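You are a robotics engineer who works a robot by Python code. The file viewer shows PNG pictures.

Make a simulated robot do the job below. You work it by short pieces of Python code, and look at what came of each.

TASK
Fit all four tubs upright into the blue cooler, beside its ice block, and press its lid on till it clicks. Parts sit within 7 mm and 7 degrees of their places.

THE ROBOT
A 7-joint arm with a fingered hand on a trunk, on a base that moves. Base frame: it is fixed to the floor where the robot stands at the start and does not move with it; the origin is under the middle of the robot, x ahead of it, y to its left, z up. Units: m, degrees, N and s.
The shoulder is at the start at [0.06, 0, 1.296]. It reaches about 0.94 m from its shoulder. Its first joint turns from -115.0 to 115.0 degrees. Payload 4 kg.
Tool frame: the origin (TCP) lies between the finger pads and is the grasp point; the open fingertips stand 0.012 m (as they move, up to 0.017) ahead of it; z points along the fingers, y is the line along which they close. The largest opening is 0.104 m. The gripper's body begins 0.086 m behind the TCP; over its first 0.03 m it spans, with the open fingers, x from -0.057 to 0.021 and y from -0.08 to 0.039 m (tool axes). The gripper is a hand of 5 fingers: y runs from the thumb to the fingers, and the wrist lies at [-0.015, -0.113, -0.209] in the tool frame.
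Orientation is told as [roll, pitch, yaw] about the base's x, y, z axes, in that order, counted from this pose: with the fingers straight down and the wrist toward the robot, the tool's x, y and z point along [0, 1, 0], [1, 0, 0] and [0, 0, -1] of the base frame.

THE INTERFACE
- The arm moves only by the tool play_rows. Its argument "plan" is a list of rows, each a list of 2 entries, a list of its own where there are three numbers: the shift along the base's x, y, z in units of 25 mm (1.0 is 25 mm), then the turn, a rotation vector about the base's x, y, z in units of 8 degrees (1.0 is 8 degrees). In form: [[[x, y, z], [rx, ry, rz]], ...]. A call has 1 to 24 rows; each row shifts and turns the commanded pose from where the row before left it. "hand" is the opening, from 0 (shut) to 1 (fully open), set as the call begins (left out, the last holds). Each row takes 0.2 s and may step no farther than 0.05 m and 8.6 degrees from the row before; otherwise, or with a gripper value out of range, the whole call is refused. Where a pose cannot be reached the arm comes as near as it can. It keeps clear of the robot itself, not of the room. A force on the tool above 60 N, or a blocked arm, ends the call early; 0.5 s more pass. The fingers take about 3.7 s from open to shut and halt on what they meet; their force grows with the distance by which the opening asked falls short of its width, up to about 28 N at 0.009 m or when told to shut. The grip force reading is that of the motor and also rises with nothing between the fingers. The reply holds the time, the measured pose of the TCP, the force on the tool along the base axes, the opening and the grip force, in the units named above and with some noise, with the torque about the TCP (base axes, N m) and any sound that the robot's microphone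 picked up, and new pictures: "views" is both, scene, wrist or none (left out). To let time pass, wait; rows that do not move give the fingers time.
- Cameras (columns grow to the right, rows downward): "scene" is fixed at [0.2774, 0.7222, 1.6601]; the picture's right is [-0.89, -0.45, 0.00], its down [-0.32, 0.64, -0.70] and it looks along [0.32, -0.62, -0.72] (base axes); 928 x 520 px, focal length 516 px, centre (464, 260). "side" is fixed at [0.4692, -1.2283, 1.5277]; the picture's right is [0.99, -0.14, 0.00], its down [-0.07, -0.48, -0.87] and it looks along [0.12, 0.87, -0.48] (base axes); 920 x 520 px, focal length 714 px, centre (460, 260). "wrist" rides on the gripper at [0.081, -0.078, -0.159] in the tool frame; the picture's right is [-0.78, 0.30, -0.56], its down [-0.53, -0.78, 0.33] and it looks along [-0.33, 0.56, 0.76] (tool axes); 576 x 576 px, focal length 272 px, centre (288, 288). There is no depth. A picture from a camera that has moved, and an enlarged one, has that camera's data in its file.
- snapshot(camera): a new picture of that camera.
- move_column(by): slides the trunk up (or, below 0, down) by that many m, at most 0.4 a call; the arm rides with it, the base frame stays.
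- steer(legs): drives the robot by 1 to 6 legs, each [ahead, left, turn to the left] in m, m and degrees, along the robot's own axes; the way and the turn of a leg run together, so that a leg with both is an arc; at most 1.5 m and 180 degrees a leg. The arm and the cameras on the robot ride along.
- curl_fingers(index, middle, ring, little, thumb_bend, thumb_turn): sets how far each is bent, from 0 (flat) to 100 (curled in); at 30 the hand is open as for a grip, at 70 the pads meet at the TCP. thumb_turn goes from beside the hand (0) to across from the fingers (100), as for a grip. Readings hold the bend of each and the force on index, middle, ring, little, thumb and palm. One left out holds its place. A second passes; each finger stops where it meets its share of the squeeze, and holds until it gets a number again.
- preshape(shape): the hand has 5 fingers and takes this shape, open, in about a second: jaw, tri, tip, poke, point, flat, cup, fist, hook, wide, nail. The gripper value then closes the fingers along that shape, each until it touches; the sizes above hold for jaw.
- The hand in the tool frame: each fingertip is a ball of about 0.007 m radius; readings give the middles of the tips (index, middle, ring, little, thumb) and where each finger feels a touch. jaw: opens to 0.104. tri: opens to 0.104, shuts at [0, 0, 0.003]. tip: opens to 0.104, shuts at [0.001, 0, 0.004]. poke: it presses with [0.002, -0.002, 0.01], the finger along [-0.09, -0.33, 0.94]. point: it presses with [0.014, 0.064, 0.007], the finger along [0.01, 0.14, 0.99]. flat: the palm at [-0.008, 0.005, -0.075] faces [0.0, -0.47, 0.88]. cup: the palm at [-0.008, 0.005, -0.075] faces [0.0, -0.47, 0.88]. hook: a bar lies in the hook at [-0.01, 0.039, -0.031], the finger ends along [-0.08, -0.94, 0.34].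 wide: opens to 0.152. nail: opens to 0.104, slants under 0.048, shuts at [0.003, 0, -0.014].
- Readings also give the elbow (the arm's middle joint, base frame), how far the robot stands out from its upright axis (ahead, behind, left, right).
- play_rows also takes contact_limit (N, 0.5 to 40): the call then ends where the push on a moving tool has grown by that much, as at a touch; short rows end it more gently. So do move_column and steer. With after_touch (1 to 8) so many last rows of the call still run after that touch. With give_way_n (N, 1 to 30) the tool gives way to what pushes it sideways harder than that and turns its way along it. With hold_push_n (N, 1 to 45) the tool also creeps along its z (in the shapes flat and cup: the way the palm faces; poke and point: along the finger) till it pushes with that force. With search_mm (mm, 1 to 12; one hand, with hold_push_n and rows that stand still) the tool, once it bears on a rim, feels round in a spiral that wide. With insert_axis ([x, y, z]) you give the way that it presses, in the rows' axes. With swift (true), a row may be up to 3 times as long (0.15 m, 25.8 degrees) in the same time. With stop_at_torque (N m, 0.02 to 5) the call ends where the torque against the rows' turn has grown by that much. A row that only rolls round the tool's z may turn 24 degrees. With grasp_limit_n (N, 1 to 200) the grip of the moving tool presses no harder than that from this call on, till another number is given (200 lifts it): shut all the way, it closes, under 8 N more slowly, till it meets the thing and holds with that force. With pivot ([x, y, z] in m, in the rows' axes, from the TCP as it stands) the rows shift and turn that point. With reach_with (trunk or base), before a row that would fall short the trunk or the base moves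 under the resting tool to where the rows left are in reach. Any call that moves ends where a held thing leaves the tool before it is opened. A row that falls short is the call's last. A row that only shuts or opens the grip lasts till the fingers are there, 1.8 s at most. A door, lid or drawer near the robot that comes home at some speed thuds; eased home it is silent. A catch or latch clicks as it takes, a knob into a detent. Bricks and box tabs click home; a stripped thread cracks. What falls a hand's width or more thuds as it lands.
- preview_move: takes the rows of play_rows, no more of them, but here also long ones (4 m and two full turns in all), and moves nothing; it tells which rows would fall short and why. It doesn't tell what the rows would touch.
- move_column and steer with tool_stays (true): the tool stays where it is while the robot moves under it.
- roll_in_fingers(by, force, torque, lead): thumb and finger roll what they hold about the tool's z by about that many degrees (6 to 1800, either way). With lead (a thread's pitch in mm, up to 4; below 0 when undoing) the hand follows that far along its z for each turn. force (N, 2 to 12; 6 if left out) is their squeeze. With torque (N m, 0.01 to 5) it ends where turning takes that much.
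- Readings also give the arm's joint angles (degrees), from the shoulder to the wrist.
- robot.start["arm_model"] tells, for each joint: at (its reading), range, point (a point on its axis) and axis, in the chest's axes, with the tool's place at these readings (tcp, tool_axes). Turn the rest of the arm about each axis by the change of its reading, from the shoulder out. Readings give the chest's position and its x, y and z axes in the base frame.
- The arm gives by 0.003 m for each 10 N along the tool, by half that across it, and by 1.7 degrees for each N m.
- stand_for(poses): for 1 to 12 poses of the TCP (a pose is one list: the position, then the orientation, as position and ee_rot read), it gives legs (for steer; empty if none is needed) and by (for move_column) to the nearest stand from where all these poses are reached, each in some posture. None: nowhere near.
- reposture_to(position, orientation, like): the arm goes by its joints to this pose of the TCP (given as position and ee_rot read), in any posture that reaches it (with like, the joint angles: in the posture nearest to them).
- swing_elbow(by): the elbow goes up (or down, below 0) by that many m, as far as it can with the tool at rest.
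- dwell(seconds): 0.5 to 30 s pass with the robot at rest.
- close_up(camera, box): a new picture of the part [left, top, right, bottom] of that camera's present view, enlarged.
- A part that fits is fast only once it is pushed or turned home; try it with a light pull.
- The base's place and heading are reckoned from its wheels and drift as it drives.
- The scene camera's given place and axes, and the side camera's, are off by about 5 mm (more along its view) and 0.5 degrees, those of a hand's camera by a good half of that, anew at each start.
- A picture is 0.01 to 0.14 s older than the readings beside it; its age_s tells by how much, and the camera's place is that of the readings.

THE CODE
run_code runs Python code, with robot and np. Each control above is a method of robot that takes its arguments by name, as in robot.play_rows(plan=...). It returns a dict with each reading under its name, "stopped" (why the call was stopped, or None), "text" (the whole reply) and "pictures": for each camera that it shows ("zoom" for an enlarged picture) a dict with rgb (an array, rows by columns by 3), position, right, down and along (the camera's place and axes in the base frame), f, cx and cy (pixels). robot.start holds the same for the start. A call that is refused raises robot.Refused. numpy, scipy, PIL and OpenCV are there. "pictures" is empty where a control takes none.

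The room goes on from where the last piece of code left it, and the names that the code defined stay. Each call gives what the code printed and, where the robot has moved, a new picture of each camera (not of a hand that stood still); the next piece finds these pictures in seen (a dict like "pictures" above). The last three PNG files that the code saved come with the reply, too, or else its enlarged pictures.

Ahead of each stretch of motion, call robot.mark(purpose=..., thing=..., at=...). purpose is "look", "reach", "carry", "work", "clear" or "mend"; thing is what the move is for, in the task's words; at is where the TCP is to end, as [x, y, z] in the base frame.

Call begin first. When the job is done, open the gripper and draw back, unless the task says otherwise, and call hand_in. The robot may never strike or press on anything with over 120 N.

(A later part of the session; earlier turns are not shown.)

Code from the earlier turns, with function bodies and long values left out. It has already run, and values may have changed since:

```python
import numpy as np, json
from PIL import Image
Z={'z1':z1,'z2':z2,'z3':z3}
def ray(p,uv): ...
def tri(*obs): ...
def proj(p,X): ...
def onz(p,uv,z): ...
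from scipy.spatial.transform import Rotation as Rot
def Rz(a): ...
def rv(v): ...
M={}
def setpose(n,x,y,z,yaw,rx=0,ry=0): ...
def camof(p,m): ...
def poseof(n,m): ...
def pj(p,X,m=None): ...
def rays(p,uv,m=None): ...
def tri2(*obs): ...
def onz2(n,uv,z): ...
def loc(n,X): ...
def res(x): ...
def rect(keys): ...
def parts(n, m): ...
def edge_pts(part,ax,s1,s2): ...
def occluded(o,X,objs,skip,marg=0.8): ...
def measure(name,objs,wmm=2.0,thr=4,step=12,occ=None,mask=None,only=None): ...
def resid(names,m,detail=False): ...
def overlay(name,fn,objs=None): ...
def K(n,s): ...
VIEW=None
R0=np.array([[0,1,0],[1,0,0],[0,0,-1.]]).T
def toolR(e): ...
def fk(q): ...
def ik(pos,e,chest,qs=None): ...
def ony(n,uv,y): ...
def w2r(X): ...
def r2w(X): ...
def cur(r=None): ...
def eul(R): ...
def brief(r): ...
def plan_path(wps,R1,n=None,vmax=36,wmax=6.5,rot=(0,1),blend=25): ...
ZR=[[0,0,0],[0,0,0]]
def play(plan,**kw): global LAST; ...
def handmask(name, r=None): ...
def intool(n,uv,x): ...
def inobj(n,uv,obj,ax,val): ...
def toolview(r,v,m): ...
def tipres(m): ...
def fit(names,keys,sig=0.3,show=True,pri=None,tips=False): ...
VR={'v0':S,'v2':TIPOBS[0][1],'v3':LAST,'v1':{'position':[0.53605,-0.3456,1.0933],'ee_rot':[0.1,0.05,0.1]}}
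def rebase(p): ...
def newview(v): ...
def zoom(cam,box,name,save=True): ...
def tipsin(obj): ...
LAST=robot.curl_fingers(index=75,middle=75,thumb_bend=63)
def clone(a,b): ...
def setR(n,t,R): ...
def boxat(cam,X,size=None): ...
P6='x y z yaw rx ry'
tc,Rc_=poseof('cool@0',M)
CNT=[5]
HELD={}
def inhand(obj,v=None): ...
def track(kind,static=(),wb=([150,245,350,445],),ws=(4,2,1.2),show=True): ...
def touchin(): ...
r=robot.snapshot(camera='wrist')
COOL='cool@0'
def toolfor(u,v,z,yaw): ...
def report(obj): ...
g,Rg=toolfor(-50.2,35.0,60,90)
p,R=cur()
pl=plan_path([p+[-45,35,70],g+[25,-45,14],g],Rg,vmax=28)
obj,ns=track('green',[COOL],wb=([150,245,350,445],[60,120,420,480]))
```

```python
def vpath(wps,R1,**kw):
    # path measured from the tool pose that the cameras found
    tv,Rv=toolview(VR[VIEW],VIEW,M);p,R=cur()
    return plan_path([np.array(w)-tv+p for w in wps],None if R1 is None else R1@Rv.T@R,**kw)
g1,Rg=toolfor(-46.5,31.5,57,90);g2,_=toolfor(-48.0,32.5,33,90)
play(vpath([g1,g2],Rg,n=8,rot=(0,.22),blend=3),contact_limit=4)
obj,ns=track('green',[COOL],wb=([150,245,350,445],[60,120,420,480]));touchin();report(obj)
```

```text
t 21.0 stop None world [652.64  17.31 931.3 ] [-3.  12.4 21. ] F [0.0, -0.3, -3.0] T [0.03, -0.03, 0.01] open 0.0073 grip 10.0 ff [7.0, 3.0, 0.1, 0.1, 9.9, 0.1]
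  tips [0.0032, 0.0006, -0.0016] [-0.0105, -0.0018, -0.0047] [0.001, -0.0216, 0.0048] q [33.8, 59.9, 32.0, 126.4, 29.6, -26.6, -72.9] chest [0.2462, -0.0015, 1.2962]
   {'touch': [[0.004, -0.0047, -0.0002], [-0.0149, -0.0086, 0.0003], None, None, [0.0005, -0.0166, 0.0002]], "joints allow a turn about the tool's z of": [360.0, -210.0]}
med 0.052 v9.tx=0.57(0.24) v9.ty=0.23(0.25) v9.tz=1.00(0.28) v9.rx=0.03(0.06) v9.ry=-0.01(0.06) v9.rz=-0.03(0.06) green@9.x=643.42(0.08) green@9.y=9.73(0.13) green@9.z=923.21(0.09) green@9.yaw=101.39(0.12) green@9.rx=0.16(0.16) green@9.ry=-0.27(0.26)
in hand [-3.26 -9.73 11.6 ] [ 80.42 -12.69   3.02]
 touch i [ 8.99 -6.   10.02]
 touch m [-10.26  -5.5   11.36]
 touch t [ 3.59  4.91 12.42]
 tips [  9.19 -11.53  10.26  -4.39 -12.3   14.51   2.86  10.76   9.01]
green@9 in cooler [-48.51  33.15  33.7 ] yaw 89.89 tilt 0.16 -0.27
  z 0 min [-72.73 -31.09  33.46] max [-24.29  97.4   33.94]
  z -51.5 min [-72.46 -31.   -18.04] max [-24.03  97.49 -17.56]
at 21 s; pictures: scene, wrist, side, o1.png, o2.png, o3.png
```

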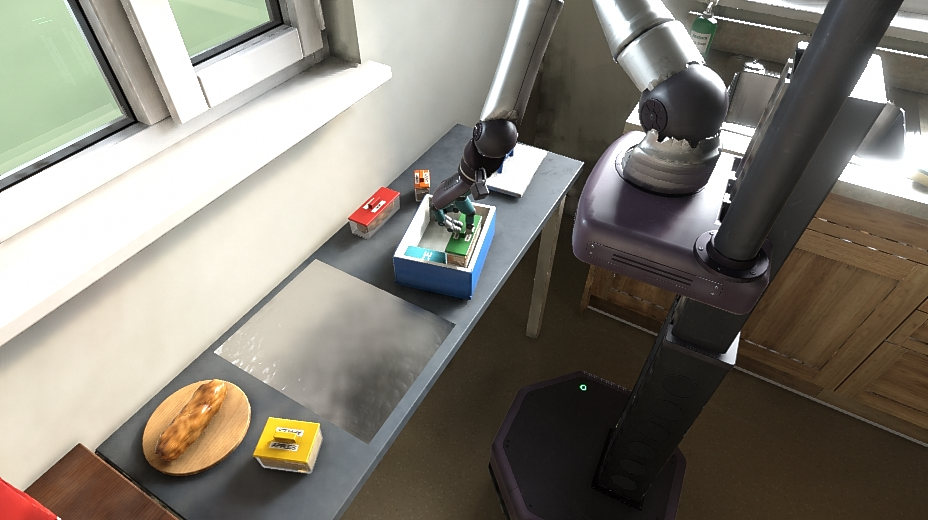

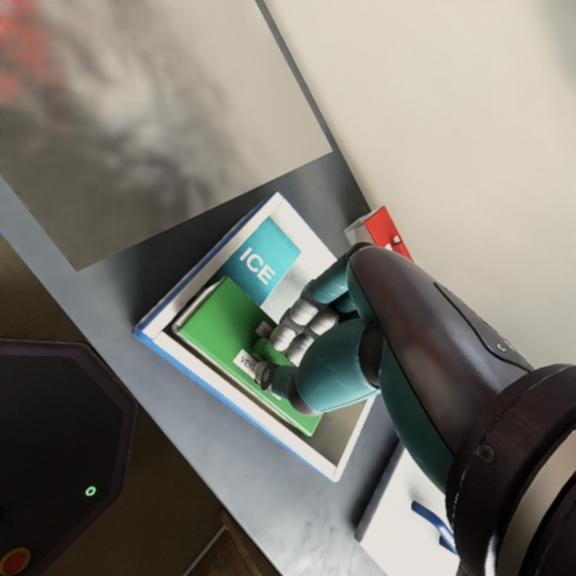

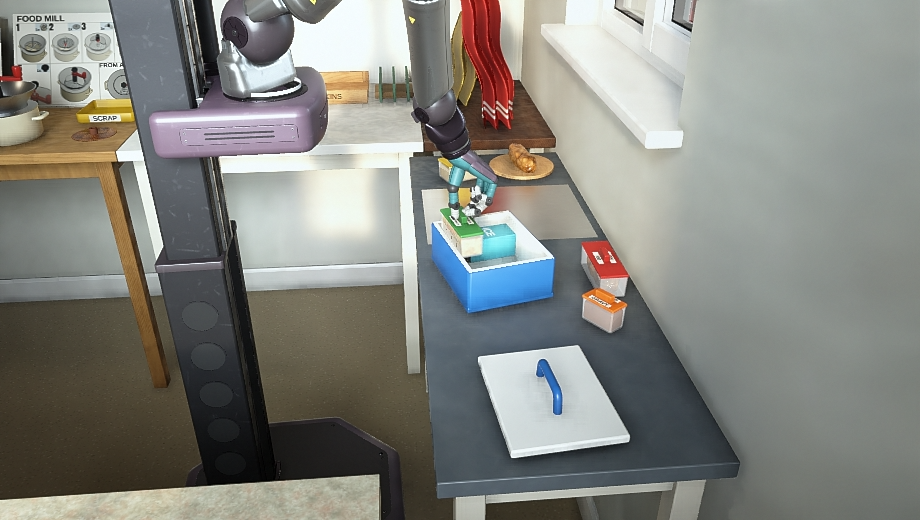

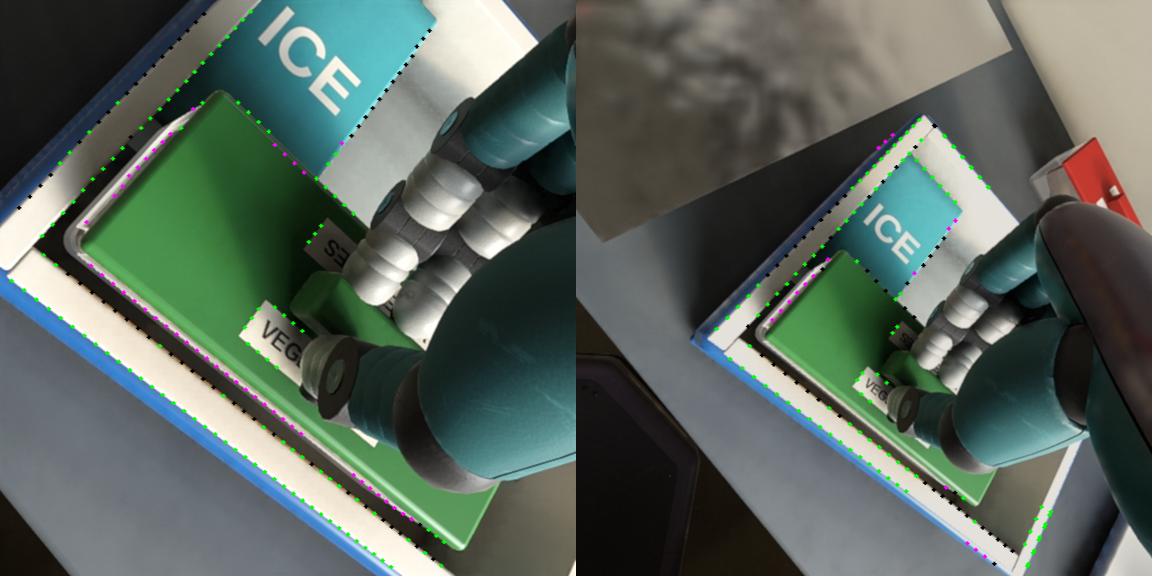

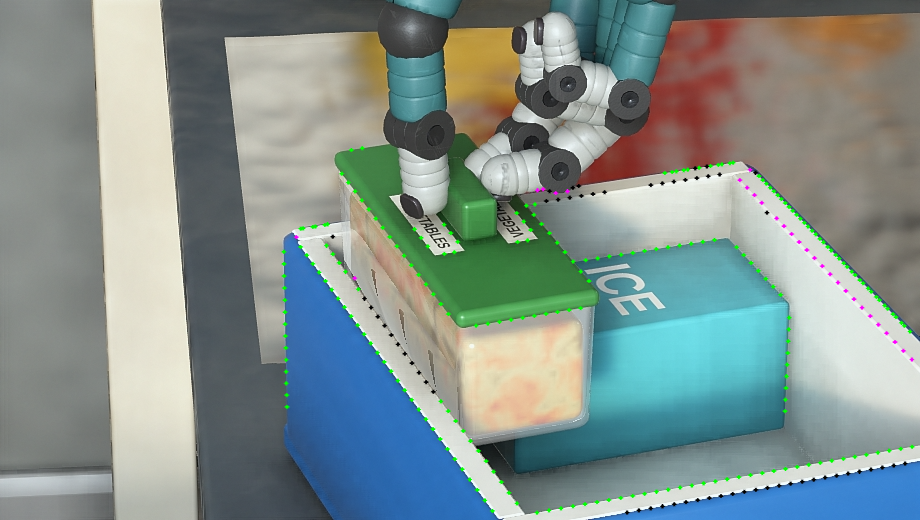

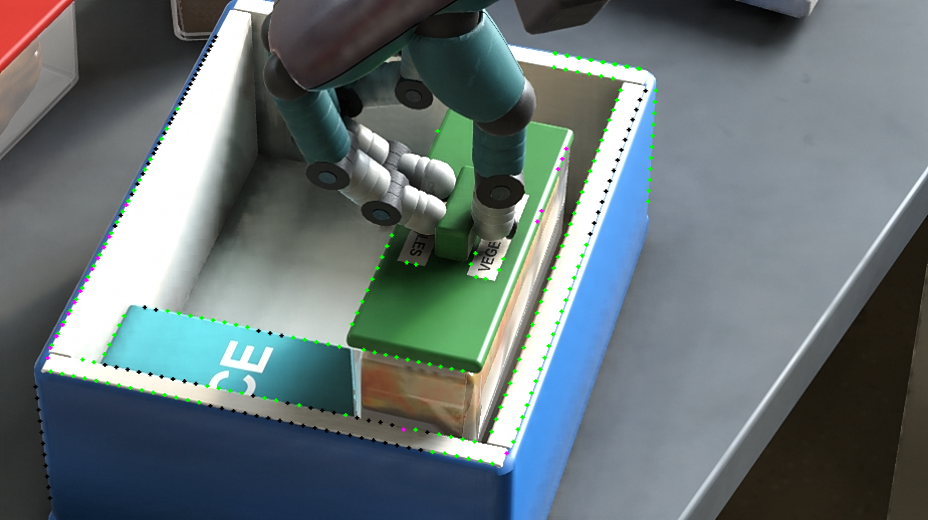

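```python
def rows_to(wps,R1,steps):
    # explicit rows through the given tool points, from the pose the cameras found; the turn goes with the first leg
    tv,Rv=toolview(VR[VIEW],VIEW,M);out=[];w=Rot.from_matrix(R1@Rv.T).as_rotvec(degrees=True)
    for i,(g,n) in enumerate(zip(wps,steps)):
        out+=[[((g-tv)/n/25).tolist(),(w/n/8*(i==0)).tolist()]]*n;tv=g
    return out
g1,Rg=toolfor(-50.2,35.0,29,90);g2,_=toolfor(-50.2,35.5,-17,90);g3,_=toolfor(-50.2,35.5,-25,90)
play(rows_to([g1,g2,g3],Rg,[2,10,5])+[ZR,ZR],contact_limit=3)
obj,ns=track('green',[COOL],wb=([150,245,350,445],[60,120,420,480]));touchin();report(obj)
```

```text
t 25.2 stop stopped in row 18: the force on the tool changed by as much as was asked; the commanded pose now lies on the row's line, as far along as the tool got world [651.23  18.71 873.3 ] [-3.1 12.9 20.9] F [0.2, 0.4, -1.0] T [0.03, -0.01, 0.0] open 0.0073 grip 10.4 ff [7.1, 3.2, 0.0, 0.1, 10.2, 0.0]
  tips [0.0032, 0.0006, -0.0016] [-0.0105, -0.0018, -0.0047] [0.001, -0.0216, 0.0048] q [33.9, 71.7, 30.5, 121.1, 24.1, -31.7, -73.4] chest [0.2462, -0.0014, 1.2963]
   {'touch': [[0.0042, -0.0057, -0.0004], [-0.0127, -0.0077, -0.0002], None, None, [-0.0002, -0.0174, 0.001]], "joints allow a turn about the tool's z of": [320.0, -210.0], 'stopped in row 18': "the force on the tool changed by as much as was asked; the commanded pose now lies on the row's line, as far along as the tool got"}
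med 0.036 v10.tx=-0.11(0.23) v10.ty=0.55(0.25) v10.tz=1.20(0.31) v10.rx=0.01(0.08) v10.ry=-0.04(0.07) v10.rz=-0.01(0.06) green@10.x=641.37(0.12) green@10.y=11.46(0.22) green@10.z=865.89(0.20) green@10.yaw=100.91(0.22) green@10.rx=0.28(0.33) green@10.ry=0.23(0.44)
in hand [-3.17 -9.77 11.29] [ 80.1  -12.74   3.46]
 touch i [ 9.05 -4.96 10.05]
 touch m [-7.88 -6.12 11.29]
 touch t [ 2.64  5.76 11.53]
 tips [  9.24 -11.45   9.89  -4.3  -12.31  14.24   2.74  10.8    8.69]
green@10 in cooler [-50.17  35.26 -23.62] yaw 89.41 tilt 0.28 0.23
  z 0 min [-74.94 -29.18 -24.05] max [-25.41  99.7  -23.19]
  z -51.5 min [-75.09 -28.89 -75.55] max [-25.57  99.99 -74.69]
at 25 s; pictures: scene, wrist, side, o1.png, o2.png, o3.png
```

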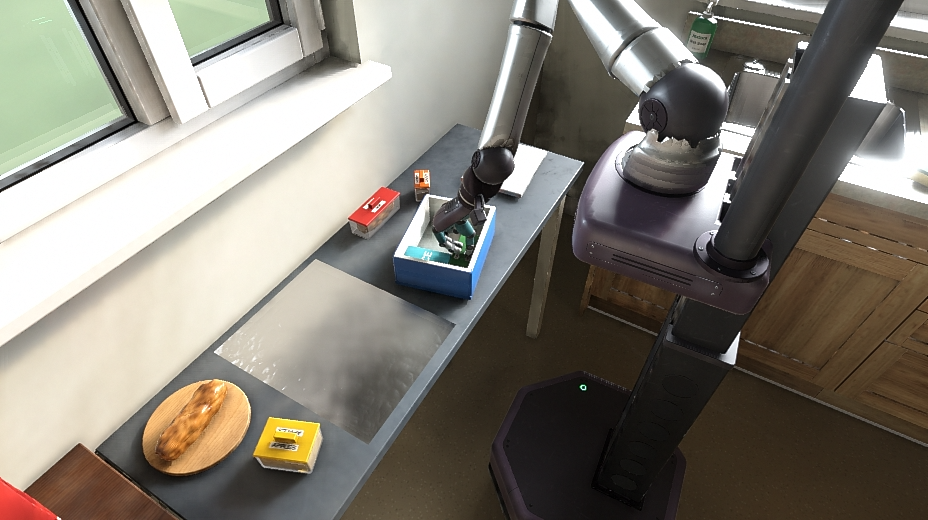

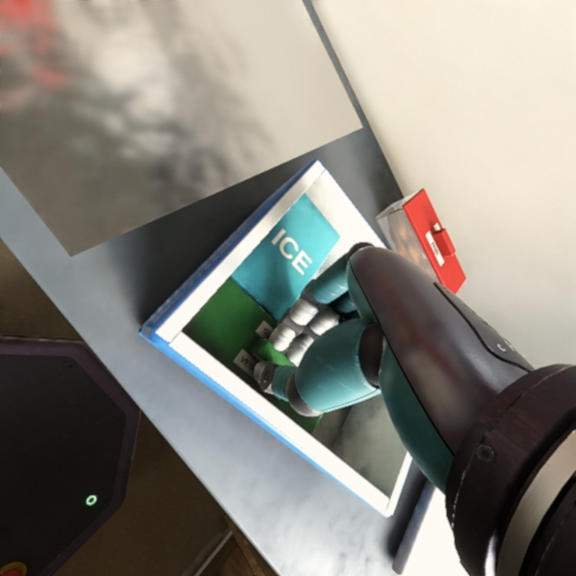

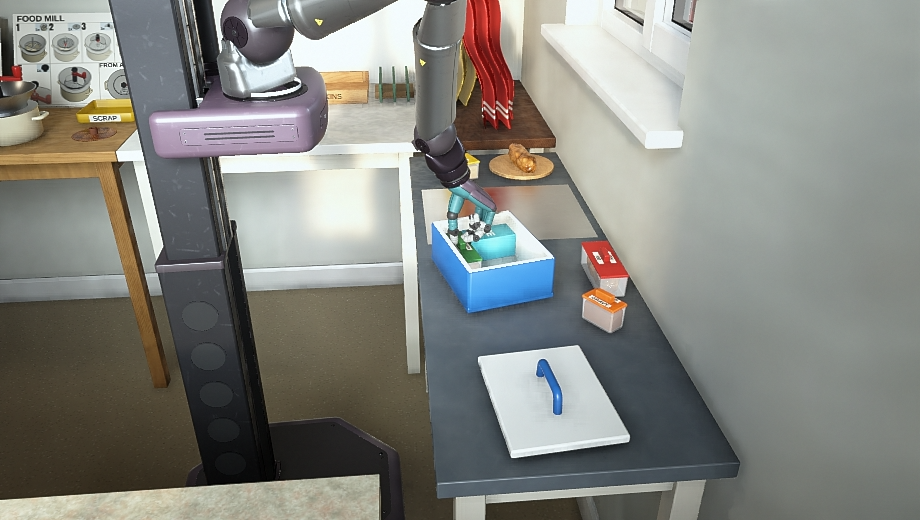

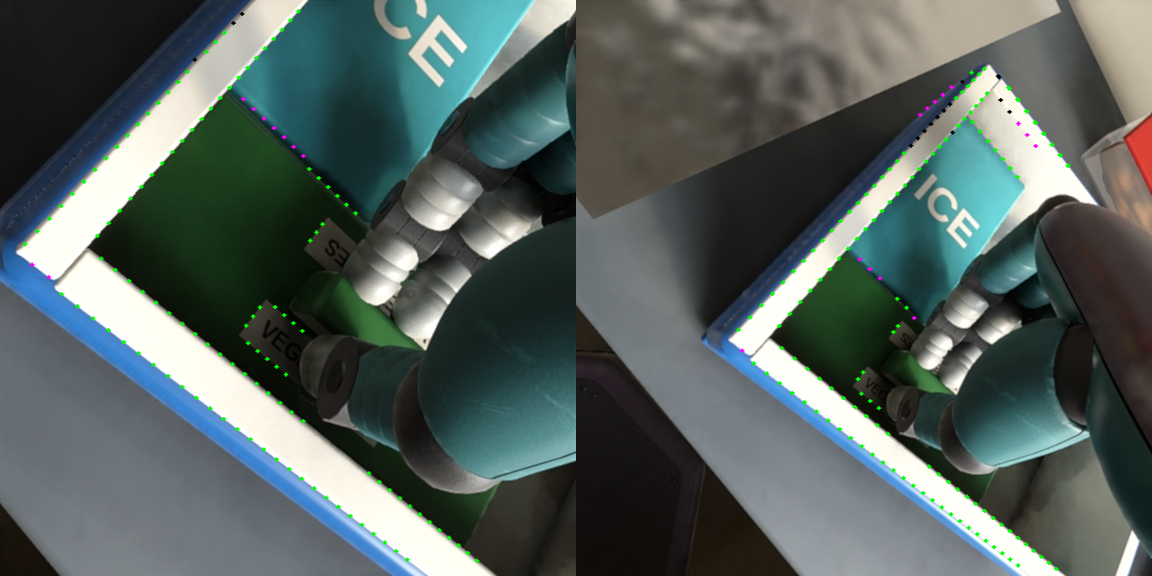

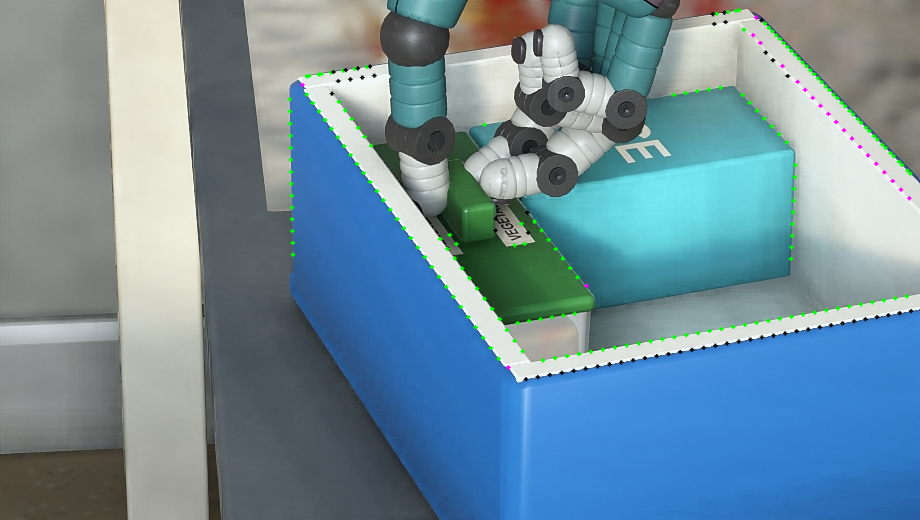

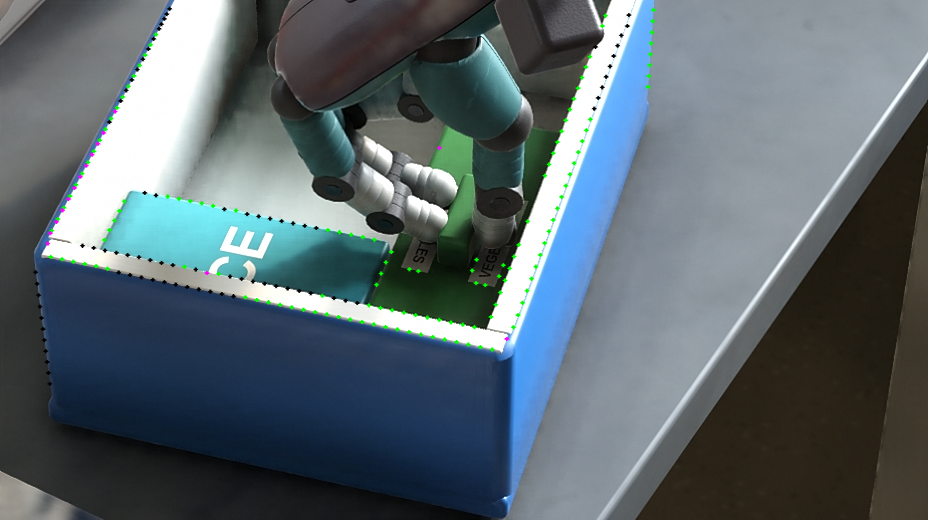

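```python
print(LAST['bend'])
p,R=cur()
robot.mark(purpose='clear',thing='green vegetables tub',at=(w2r(p+[0,0,50])/1000).round(4).tolist())
LAST=robot.curl_fingers(index=71.7,middle=72,thumb_bend=57);brief(LAST);print(LAST['bend']);touchin()
```

```text
[74.0, 75.0, 95.0, 96.0, 61.0, 100.0]
t 26.6 stop None world [651.33  19.21 874.5 ] [-3.1 12.9 20.9] F [0.2, -0.7, 4.5] T [0.01, 0.02, -0.02] open 0.0163 grip 1.8 ff [3.8, 0.0, 0.1, 0.0, 0.1, 0.0]
  tips [0.0023, 0.0039, 0.0013] [-0.0135, 0.0021, -0.0012] [0.0009, -0.0264, 0.0047] q [33.8, 71.5, 30.5, 121.2, 24.3, -31.6, -73.4] chest [0.2459, -0.0016, 1.2964]
   {'mean force': [0.82, 0.21, 2.07], 'touch': [[0.0056, 0.0043, 0.0088], None, None, None, None]}
[72.0, 73.0, 95.0, 96.0, 60.0, 100.0]
 touch i [ 11.21 -12.41  -1.19]
 tips [  8.63 -14.18   6.39  -6.93 -15.89  10.15   1.85  15.37   9.85]
at 27 s; pictures: scene, wrist, side
```

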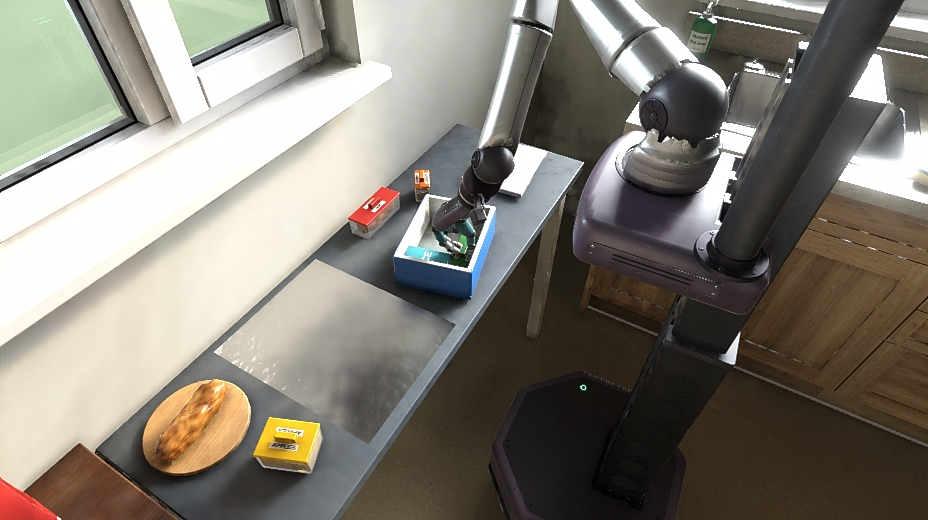

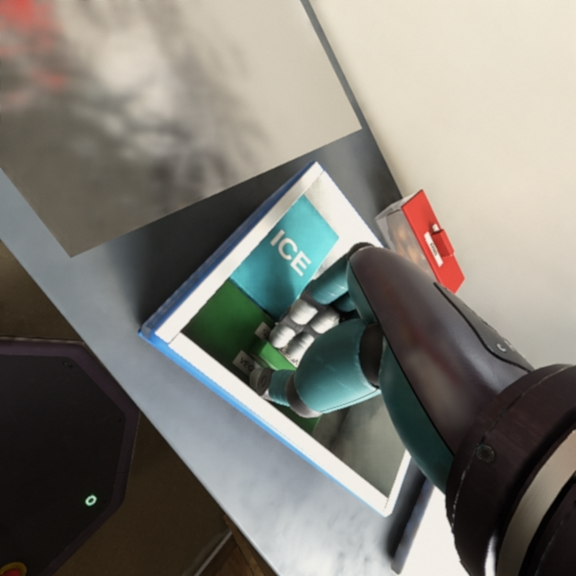

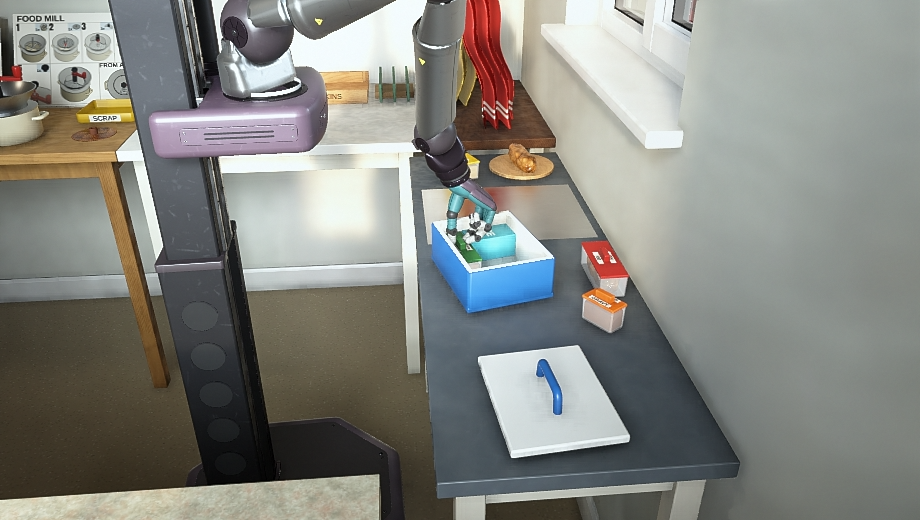

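```python
p,R=cur();t,_=poseof('red@0',M);uh=poseof(COOL,M)[1][:,0]
play(plan_path([p+uh*.8+[0,0,34]],None,n=4))
robot.mark(purpose='reach',thing='red rib tub',at=(w2r(t+[-14,0,7])/1000).round(4).tolist())
p,R=cur()
pl=plan_path([p+[25,-5,28],t+[-90,10,85],t+[-14,2,42]],toolR([0,-16,M['red@0.yaw']-90]))
print(robot.preview_move(plan=pl)['text'])
play(pl)
LAST=robot.curl_fingers(index=49,middle=49,thumb_bend=74);brief(LAST);print(LAST['bend'])
CNT[0]+=1;newview(f'v{CNT[0]}')
zoom('wrist',[150,225,350,425],'k1');zoom('side',boxat('side',t+[0,0,45]),'k2');zoom('scene',boxat('scene',t+[0,0,45]),'k3');
```

```text
t 28.1 stop None world [650.63  19.31 907.5 ] [-3.1 12.9 20.9] F [-0.6, -0.2, 0.4] T [-0.01, 0.02, 0.0] open 0.0168 grip 0.1 ff [0.0, 0.1, 0.0, 0.1, 0.0, 0.0]
  tips [0.0054, 0.0048, 0.0031] [-0.0113, 0.0025, 0.0011] [-0.0012, -0.0265, 0.0034] q [33.2, 64.6, 31.1, 124.4, 27.8, -28.9, -72.9] chest [0.2461, -0.0015, 1.2964]
   {"joints allow a turn about the tool's z of": [360.0, -210.0]}
every row is in reach
fingertips at the last pose, as now bent (base frame): [[0.912, -0.044, 0.892], [0.909, -0.06, 0.893], [0.884, -0.073, 0.944], [0.88, -0.085, 0.95], [0.881, -0.049, 0.883]]
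t 30.8 stop None world [908.36 -46.48 892.9 ] [  0.1 -15.8  -1.4] F [0.0, 0.3, -0.7] T [-0.02, -0.01, 0.0] open 0.0171 grip 0.0 ff [0.0, 0.1, 0.1, 0.0, 0.0, 0.1]
  tips [0.0059, 0.0055, 0.0035] [-0.0113, 0.0025, 0.0011] [-0.0012, -0.0265, 0.0034] q [42.0, 87.4, 44.7, 89.9, 7.4, -35.6, -61.6] chest [0.2466, -0.0019, 1.296]
   {"joints allow a turn about the tool's z of": [220.0, -190.0]}
t 32.2 stop None world [908.36 -46.38 892.7 ] [  0.1 -15.9  -1.4] F [0.1, -0.2, 0.0] T [0.05, -0.01, 0.0] open 0.0103 grip 0.0 ff [0.0, 0.0, 0.1, 0.1, 0.0, 0.0]
  tips [0.0047, 0.0248, 0.0034] [-0.011, 0.0262, 0.0041] [0.0021, 0.0002, -0.0002] q [42.0, 87.5, 44.7, 89.8, 7.3, -35.7, -61.6] chest [0.2466, -0.0019, 1.2959]
   {'mean force': [-0.15, 0.01, -0.04]}
[56.0, 54.0, 95.0, 96.0, 74.0, 100.0]
at 32 s; pictures: scene, wrist, side, k1.png, k2.png, k3.png
```

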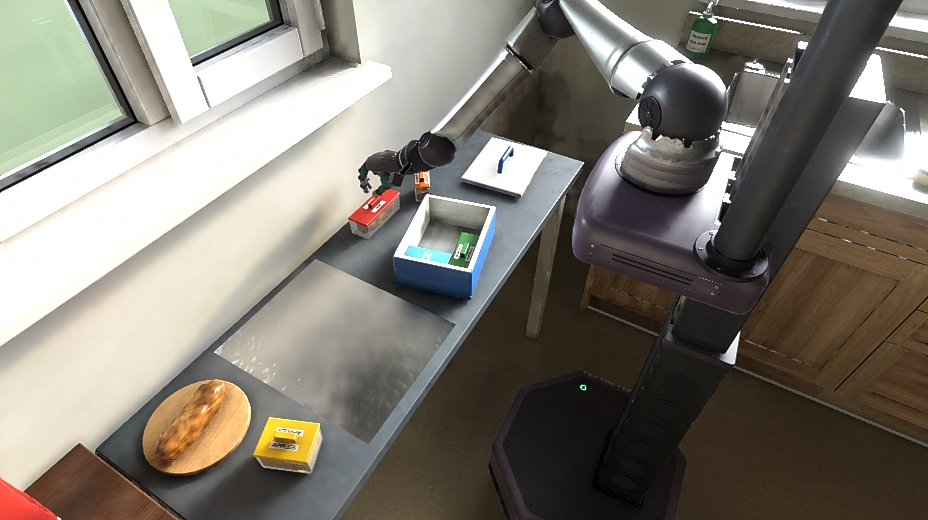

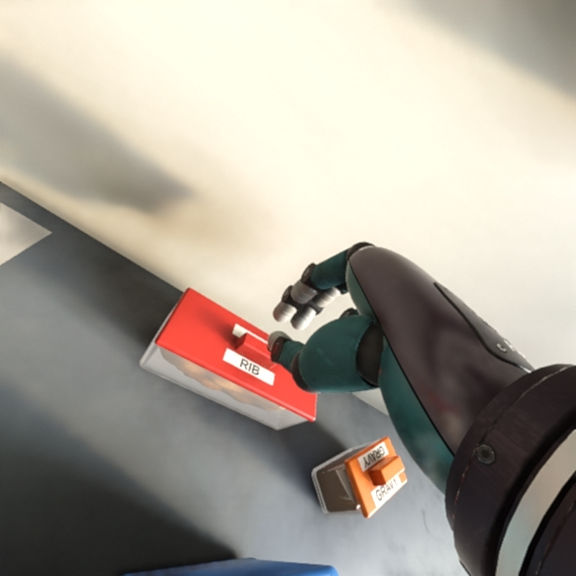

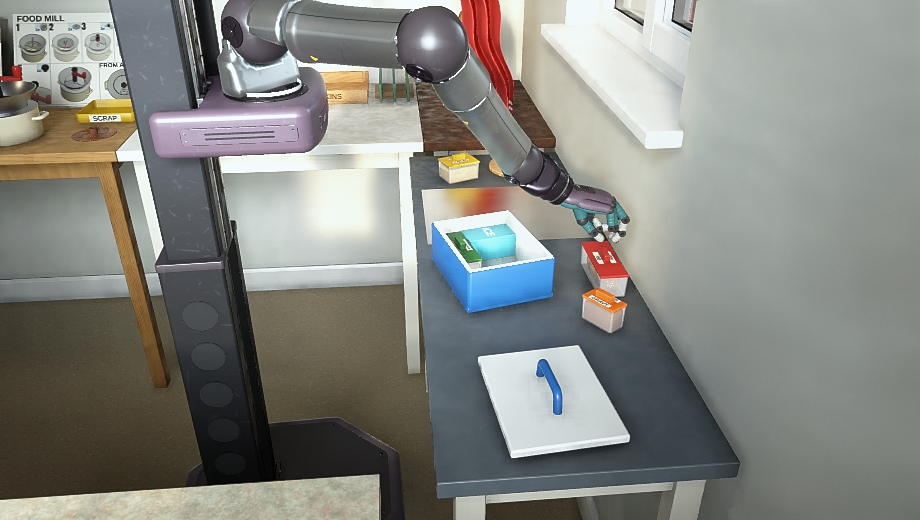

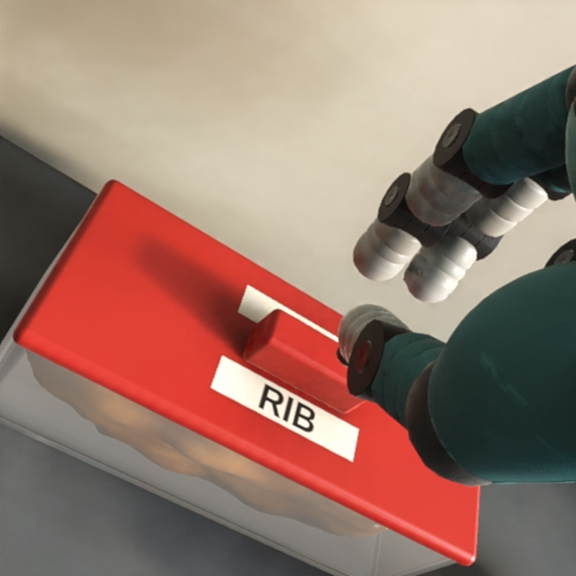

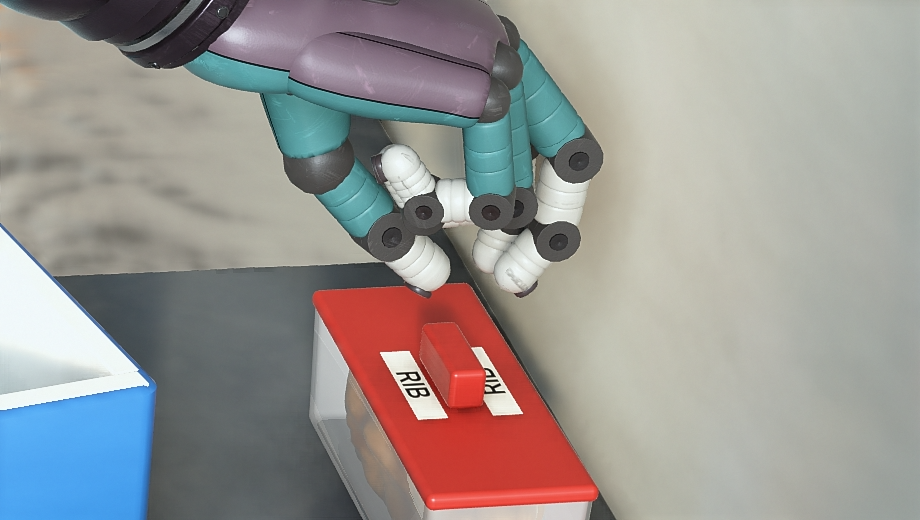

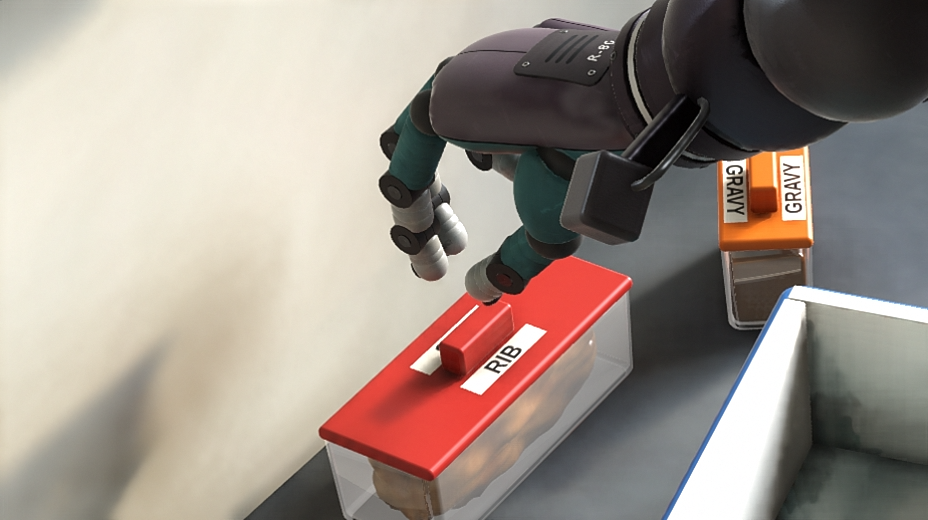

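```python
def seeview(ns,objs,ws=(3,1.2)):
    for w in ws:
        for n in ns: handmask(n);measure(n,objs,w)
        fit(ns,K(VIEW,'tx ty tz rx ry rz'),sig=w/4,show=(w==ws[-1]),pri={VIEW+'.'+a:(0,1.2) for a in('tx','ty','tz')})
def tipsin(obj):
    t,R=toolview(LAST,VIEW,M);print('tips in',obj,loc(obj,t+np.array(LAST['fingertips'])[[0,1,4]]@R.T*1000).ravel())
zoom('wrist',[295,420,415,540],'k4',0)
seeview(['k1','k4'],['red@0','orange@0']);tipsin('red@0')
t,R=toolview(LAST,VIEW,M);ft=np.array(LAST['fingertips'])*1000
for n in ['k1','k2','k3']: print(n,pj(Z[n],t+ft[[0,1,4]]@R.T).ravel())
print('mid',inobj('k2',(514,275),'red@0',0,-9),inobj('k2',(559,242),'red@0',0,-17),inobj('k2',(579,160),'red@0',0,-18))
print('thumb',inobj('k2',(430,272),'red@0',0,4),inobj('k2',(392,238),'red@0',0,-5))
zoom('side',boxat('side',poseof('red@0',M)[0]+[0,0,45]),'k5')
def refit(objs,ns,ws=(3,1.2),others=(),dof=P6):
    for w in ws:
        for n in ns: handmask(n);measure(n,list(objs)+list(others),w)
        fit(ns,sum([K(o,dof if not o.startswith('cool') else 'x y z yaw') for o in objs],[]),sig=w/4,show=(w==ws[-1]))
tc=poseof(COOL,M)[0]
zoom('side',boxat('side',tc-[0,0,15]),'k6',0);zoom('scene',boxat('scene',tc-[0,0,15]),'k7',0)
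clone('green@10','green@p');clone('cool@0','cool@1');refit(['green@p','cool@1'],['k6','k7']);COOL='cool@1';report('green@p');overlay('k7','o1.png');
```

```text
med 0.044 v11.tx=0.55(0.32) v11.ty=-0.47(0.29) v11.tz=-0.30(0.30) v11.rx=0.01(0.06) v11.ry=-0.01(0.07) v11.rz=-0.05(0.05)
tips in red@0 [  6.04 -13.37  45.51  -9.66 -14.94  45.19   3.38  11.27  42.22]
k1 [384.97 249.54 430.48 275.35 370.65 335.09]
k2 [498.17 249.67 517.16 272.25 425.93 266.11]
k3 [428.9  258.4  449.19 236.77 484.51 280.26]
mid [ -9.   -14.24  43.89] [-17.   -24.93  59.31] [-18.   -27.78  88.8 ]
thumb [ 4.    9.48 39.64] [-5.   26.4  57.55]
med 0.037 green@p.x=641.51(0.07) green@p.y=10.77(0.12) green@p.z=865.56(0.09) green@p.yaw=101.15(0.23) green@p.rx=-0.05(0.12) green@p.ry=-0.09(0.35) cool@1.x=697.54(0.07) cool@1.y=-13.00(0.10) cool@1.z=889.48(0.07) cool@1.yaw=11.49(0.05)
green@p in cooler [-50.17  34.46 -23.92] yaw 89.66 tilt -0.05 -0.09
  z 0 min [-74.65 -29.88 -24.03] max [-25.69  98.8  -23.82]
  z -51.5 min [-74.58 -29.94 -75.53] max [-25.62  98.74 -75.32]
at 32 s; pictures: k5.png, o1.png
```

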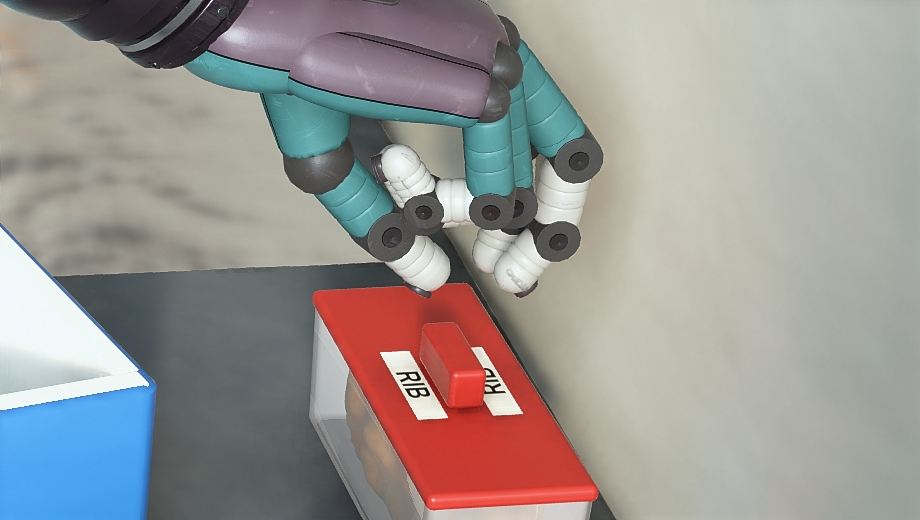

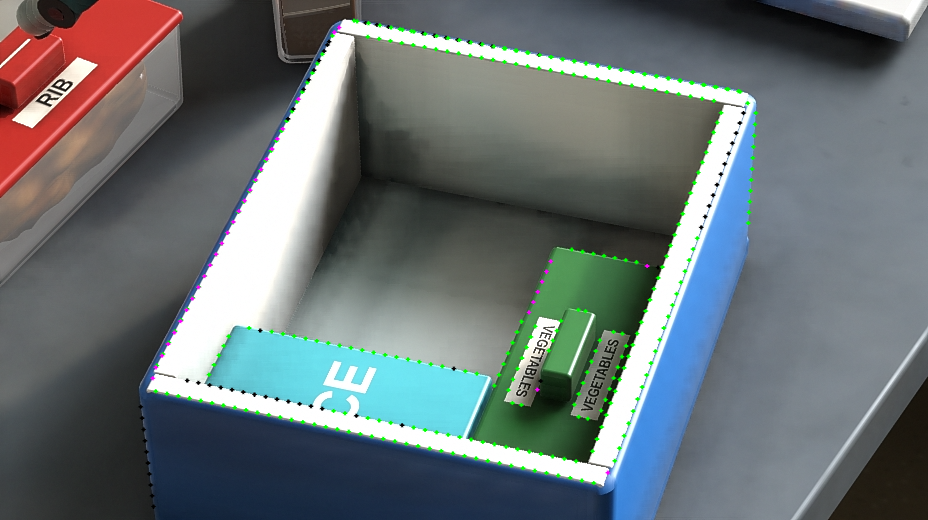

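```python
LAST=robot.curl_fingers(index=44,middle=43,thumb_bend=77);brief(LAST);print(LAST['bend'])
tipsin('red@0')
zoom('side',boxat('side',poseof('red@0',M)[0]+[0,0,45]),'k5');
```

```text
t 33.1 stop None world [908.36 -46.38 892.7 ] [  0.1 -15.9  -1.4] F [-0.5, 0.8, -0.6] T [-0.01, 0.02, -0.02] open 0.0212 grip 0.0 ff [0.1, 0.1, 0.0, 0.1, 0.0, 0.0]
  tips [0.0061, 0.0408, 0.0041] [-0.0107, 0.0417, 0.0044] [0.003, 0.0048, -0.0016] q [42.0, 87.5, 44.7, 89.8, 7.3, -35.7, -61.6] chest [0.2466, -0.0019, 1.2959]
   {'mean force': [0.22, 0.01, -0.01]}
[44.0, 43.0, 95.0, 96.0, 78.0, 100.0]
tips in red@0 [  7.47 -28.94  49.22  -9.33 -29.93  49.15   4.29   7.23  44.83]
at 33 s; pictures: scene, wrist, side, k5.png
```

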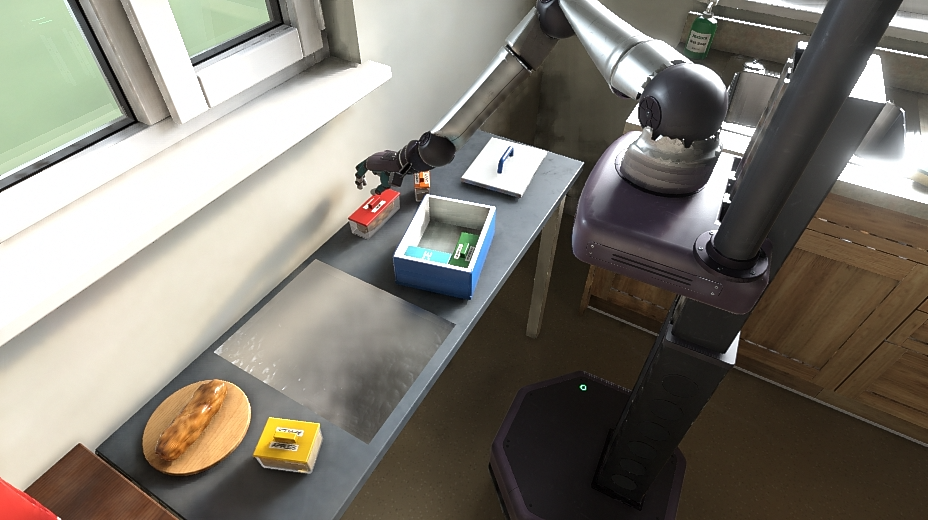

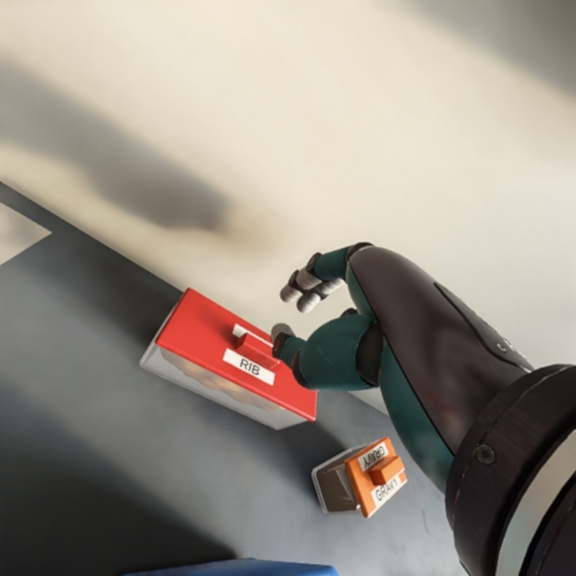

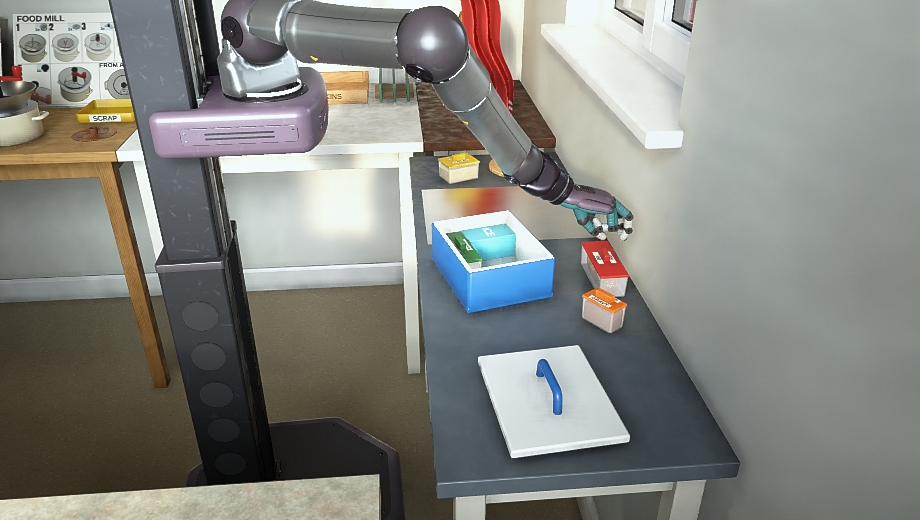

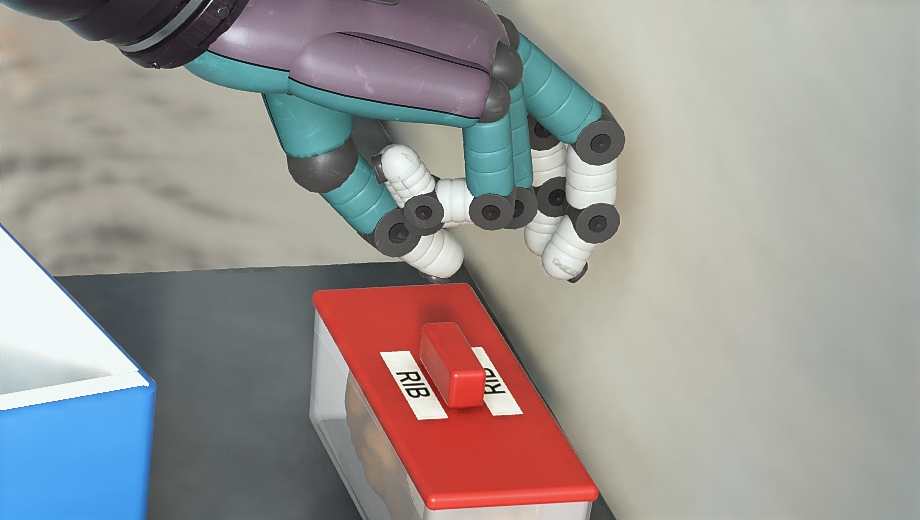

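```python
t,R=poseof('red@0',M);yh=Rz(M['red@0.yaw']-90)[:,0];xh=Rz(M['red@0.yaw'])[:,0]
Rg=toolR([0,-15,M['red@0.yaw']-90])
g=t+[0,0,9.8]-14.3*yh+2.5*xh-Rg@[3,4.8,-1.6]
robot.mark(purpose='reach',thing='red rib tub',at=(w2r(g)/1000).round(4).tolist())
play(vpath([g-3*yh+[0,0,17],g],Rg,n=7,rot=(0,.55),blend=6),contact_limit=5)
def look(objs,X,wb=([150,225,350,425],),fixed=True):
    CNT[0]+=1;k=CNT[0];newview(f'v{k}');ns=[]
    for i,b in enumerate(wb): zoom('wrist',b,f'w{k}_{i}',0);ns.append(f'w{k}_{i}')
    seeview(ns,objs);tipsin(objs[0]);Image.fromarray(np.hstack([overlay(n,None) for n in ns[:2]])).save('o1.png')
    if fixed: zoom('side',boxat('side',X),f'side{k}');zoom('scene',boxat('scene',X),f'scene{k}')
look(['red@0'],t+[0,0,10])
```

```text
t 35.3 stop None world [899.77 -46.71 857.  ] [ -0.1 -15.4  -1.4] F [0.2, 0.5, 1.0] T [0.02, -0.01, 0.0] open 0.0212 grip 0.0 ff [0.1, 0.0, 0.0, 0.0, 0.0, 0.0]
  tips [0.0061, 0.0408, 0.0041] [-0.0107, 0.0417, 0.0044] [0.003, 0.0048, -0.0016] q [41.8, 91.9, 43.5, 87.2, 3.4, -36.2, -60.1] chest [0.2466, -0.0019, 1.2959]
   {"joints allow a turn about the tool's z of": [210.0, -180.0]}
med 0.039 v12.tx=1.55(0.42) v12.ty=-1.28(0.34) v12.tz=0.99(0.52) v12.rx=-0.01(0.08) v12.ry=-0.03(0.08) v12.rz=-0.01(0.08)
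tips in red@0 [  6.18 -21.54  14.53 -10.62 -22.53  14.52   2.99  14.67  10.45]
at 35 s; pictures: scene, wrist, side, o1.png, side12.png, scene12.png
```

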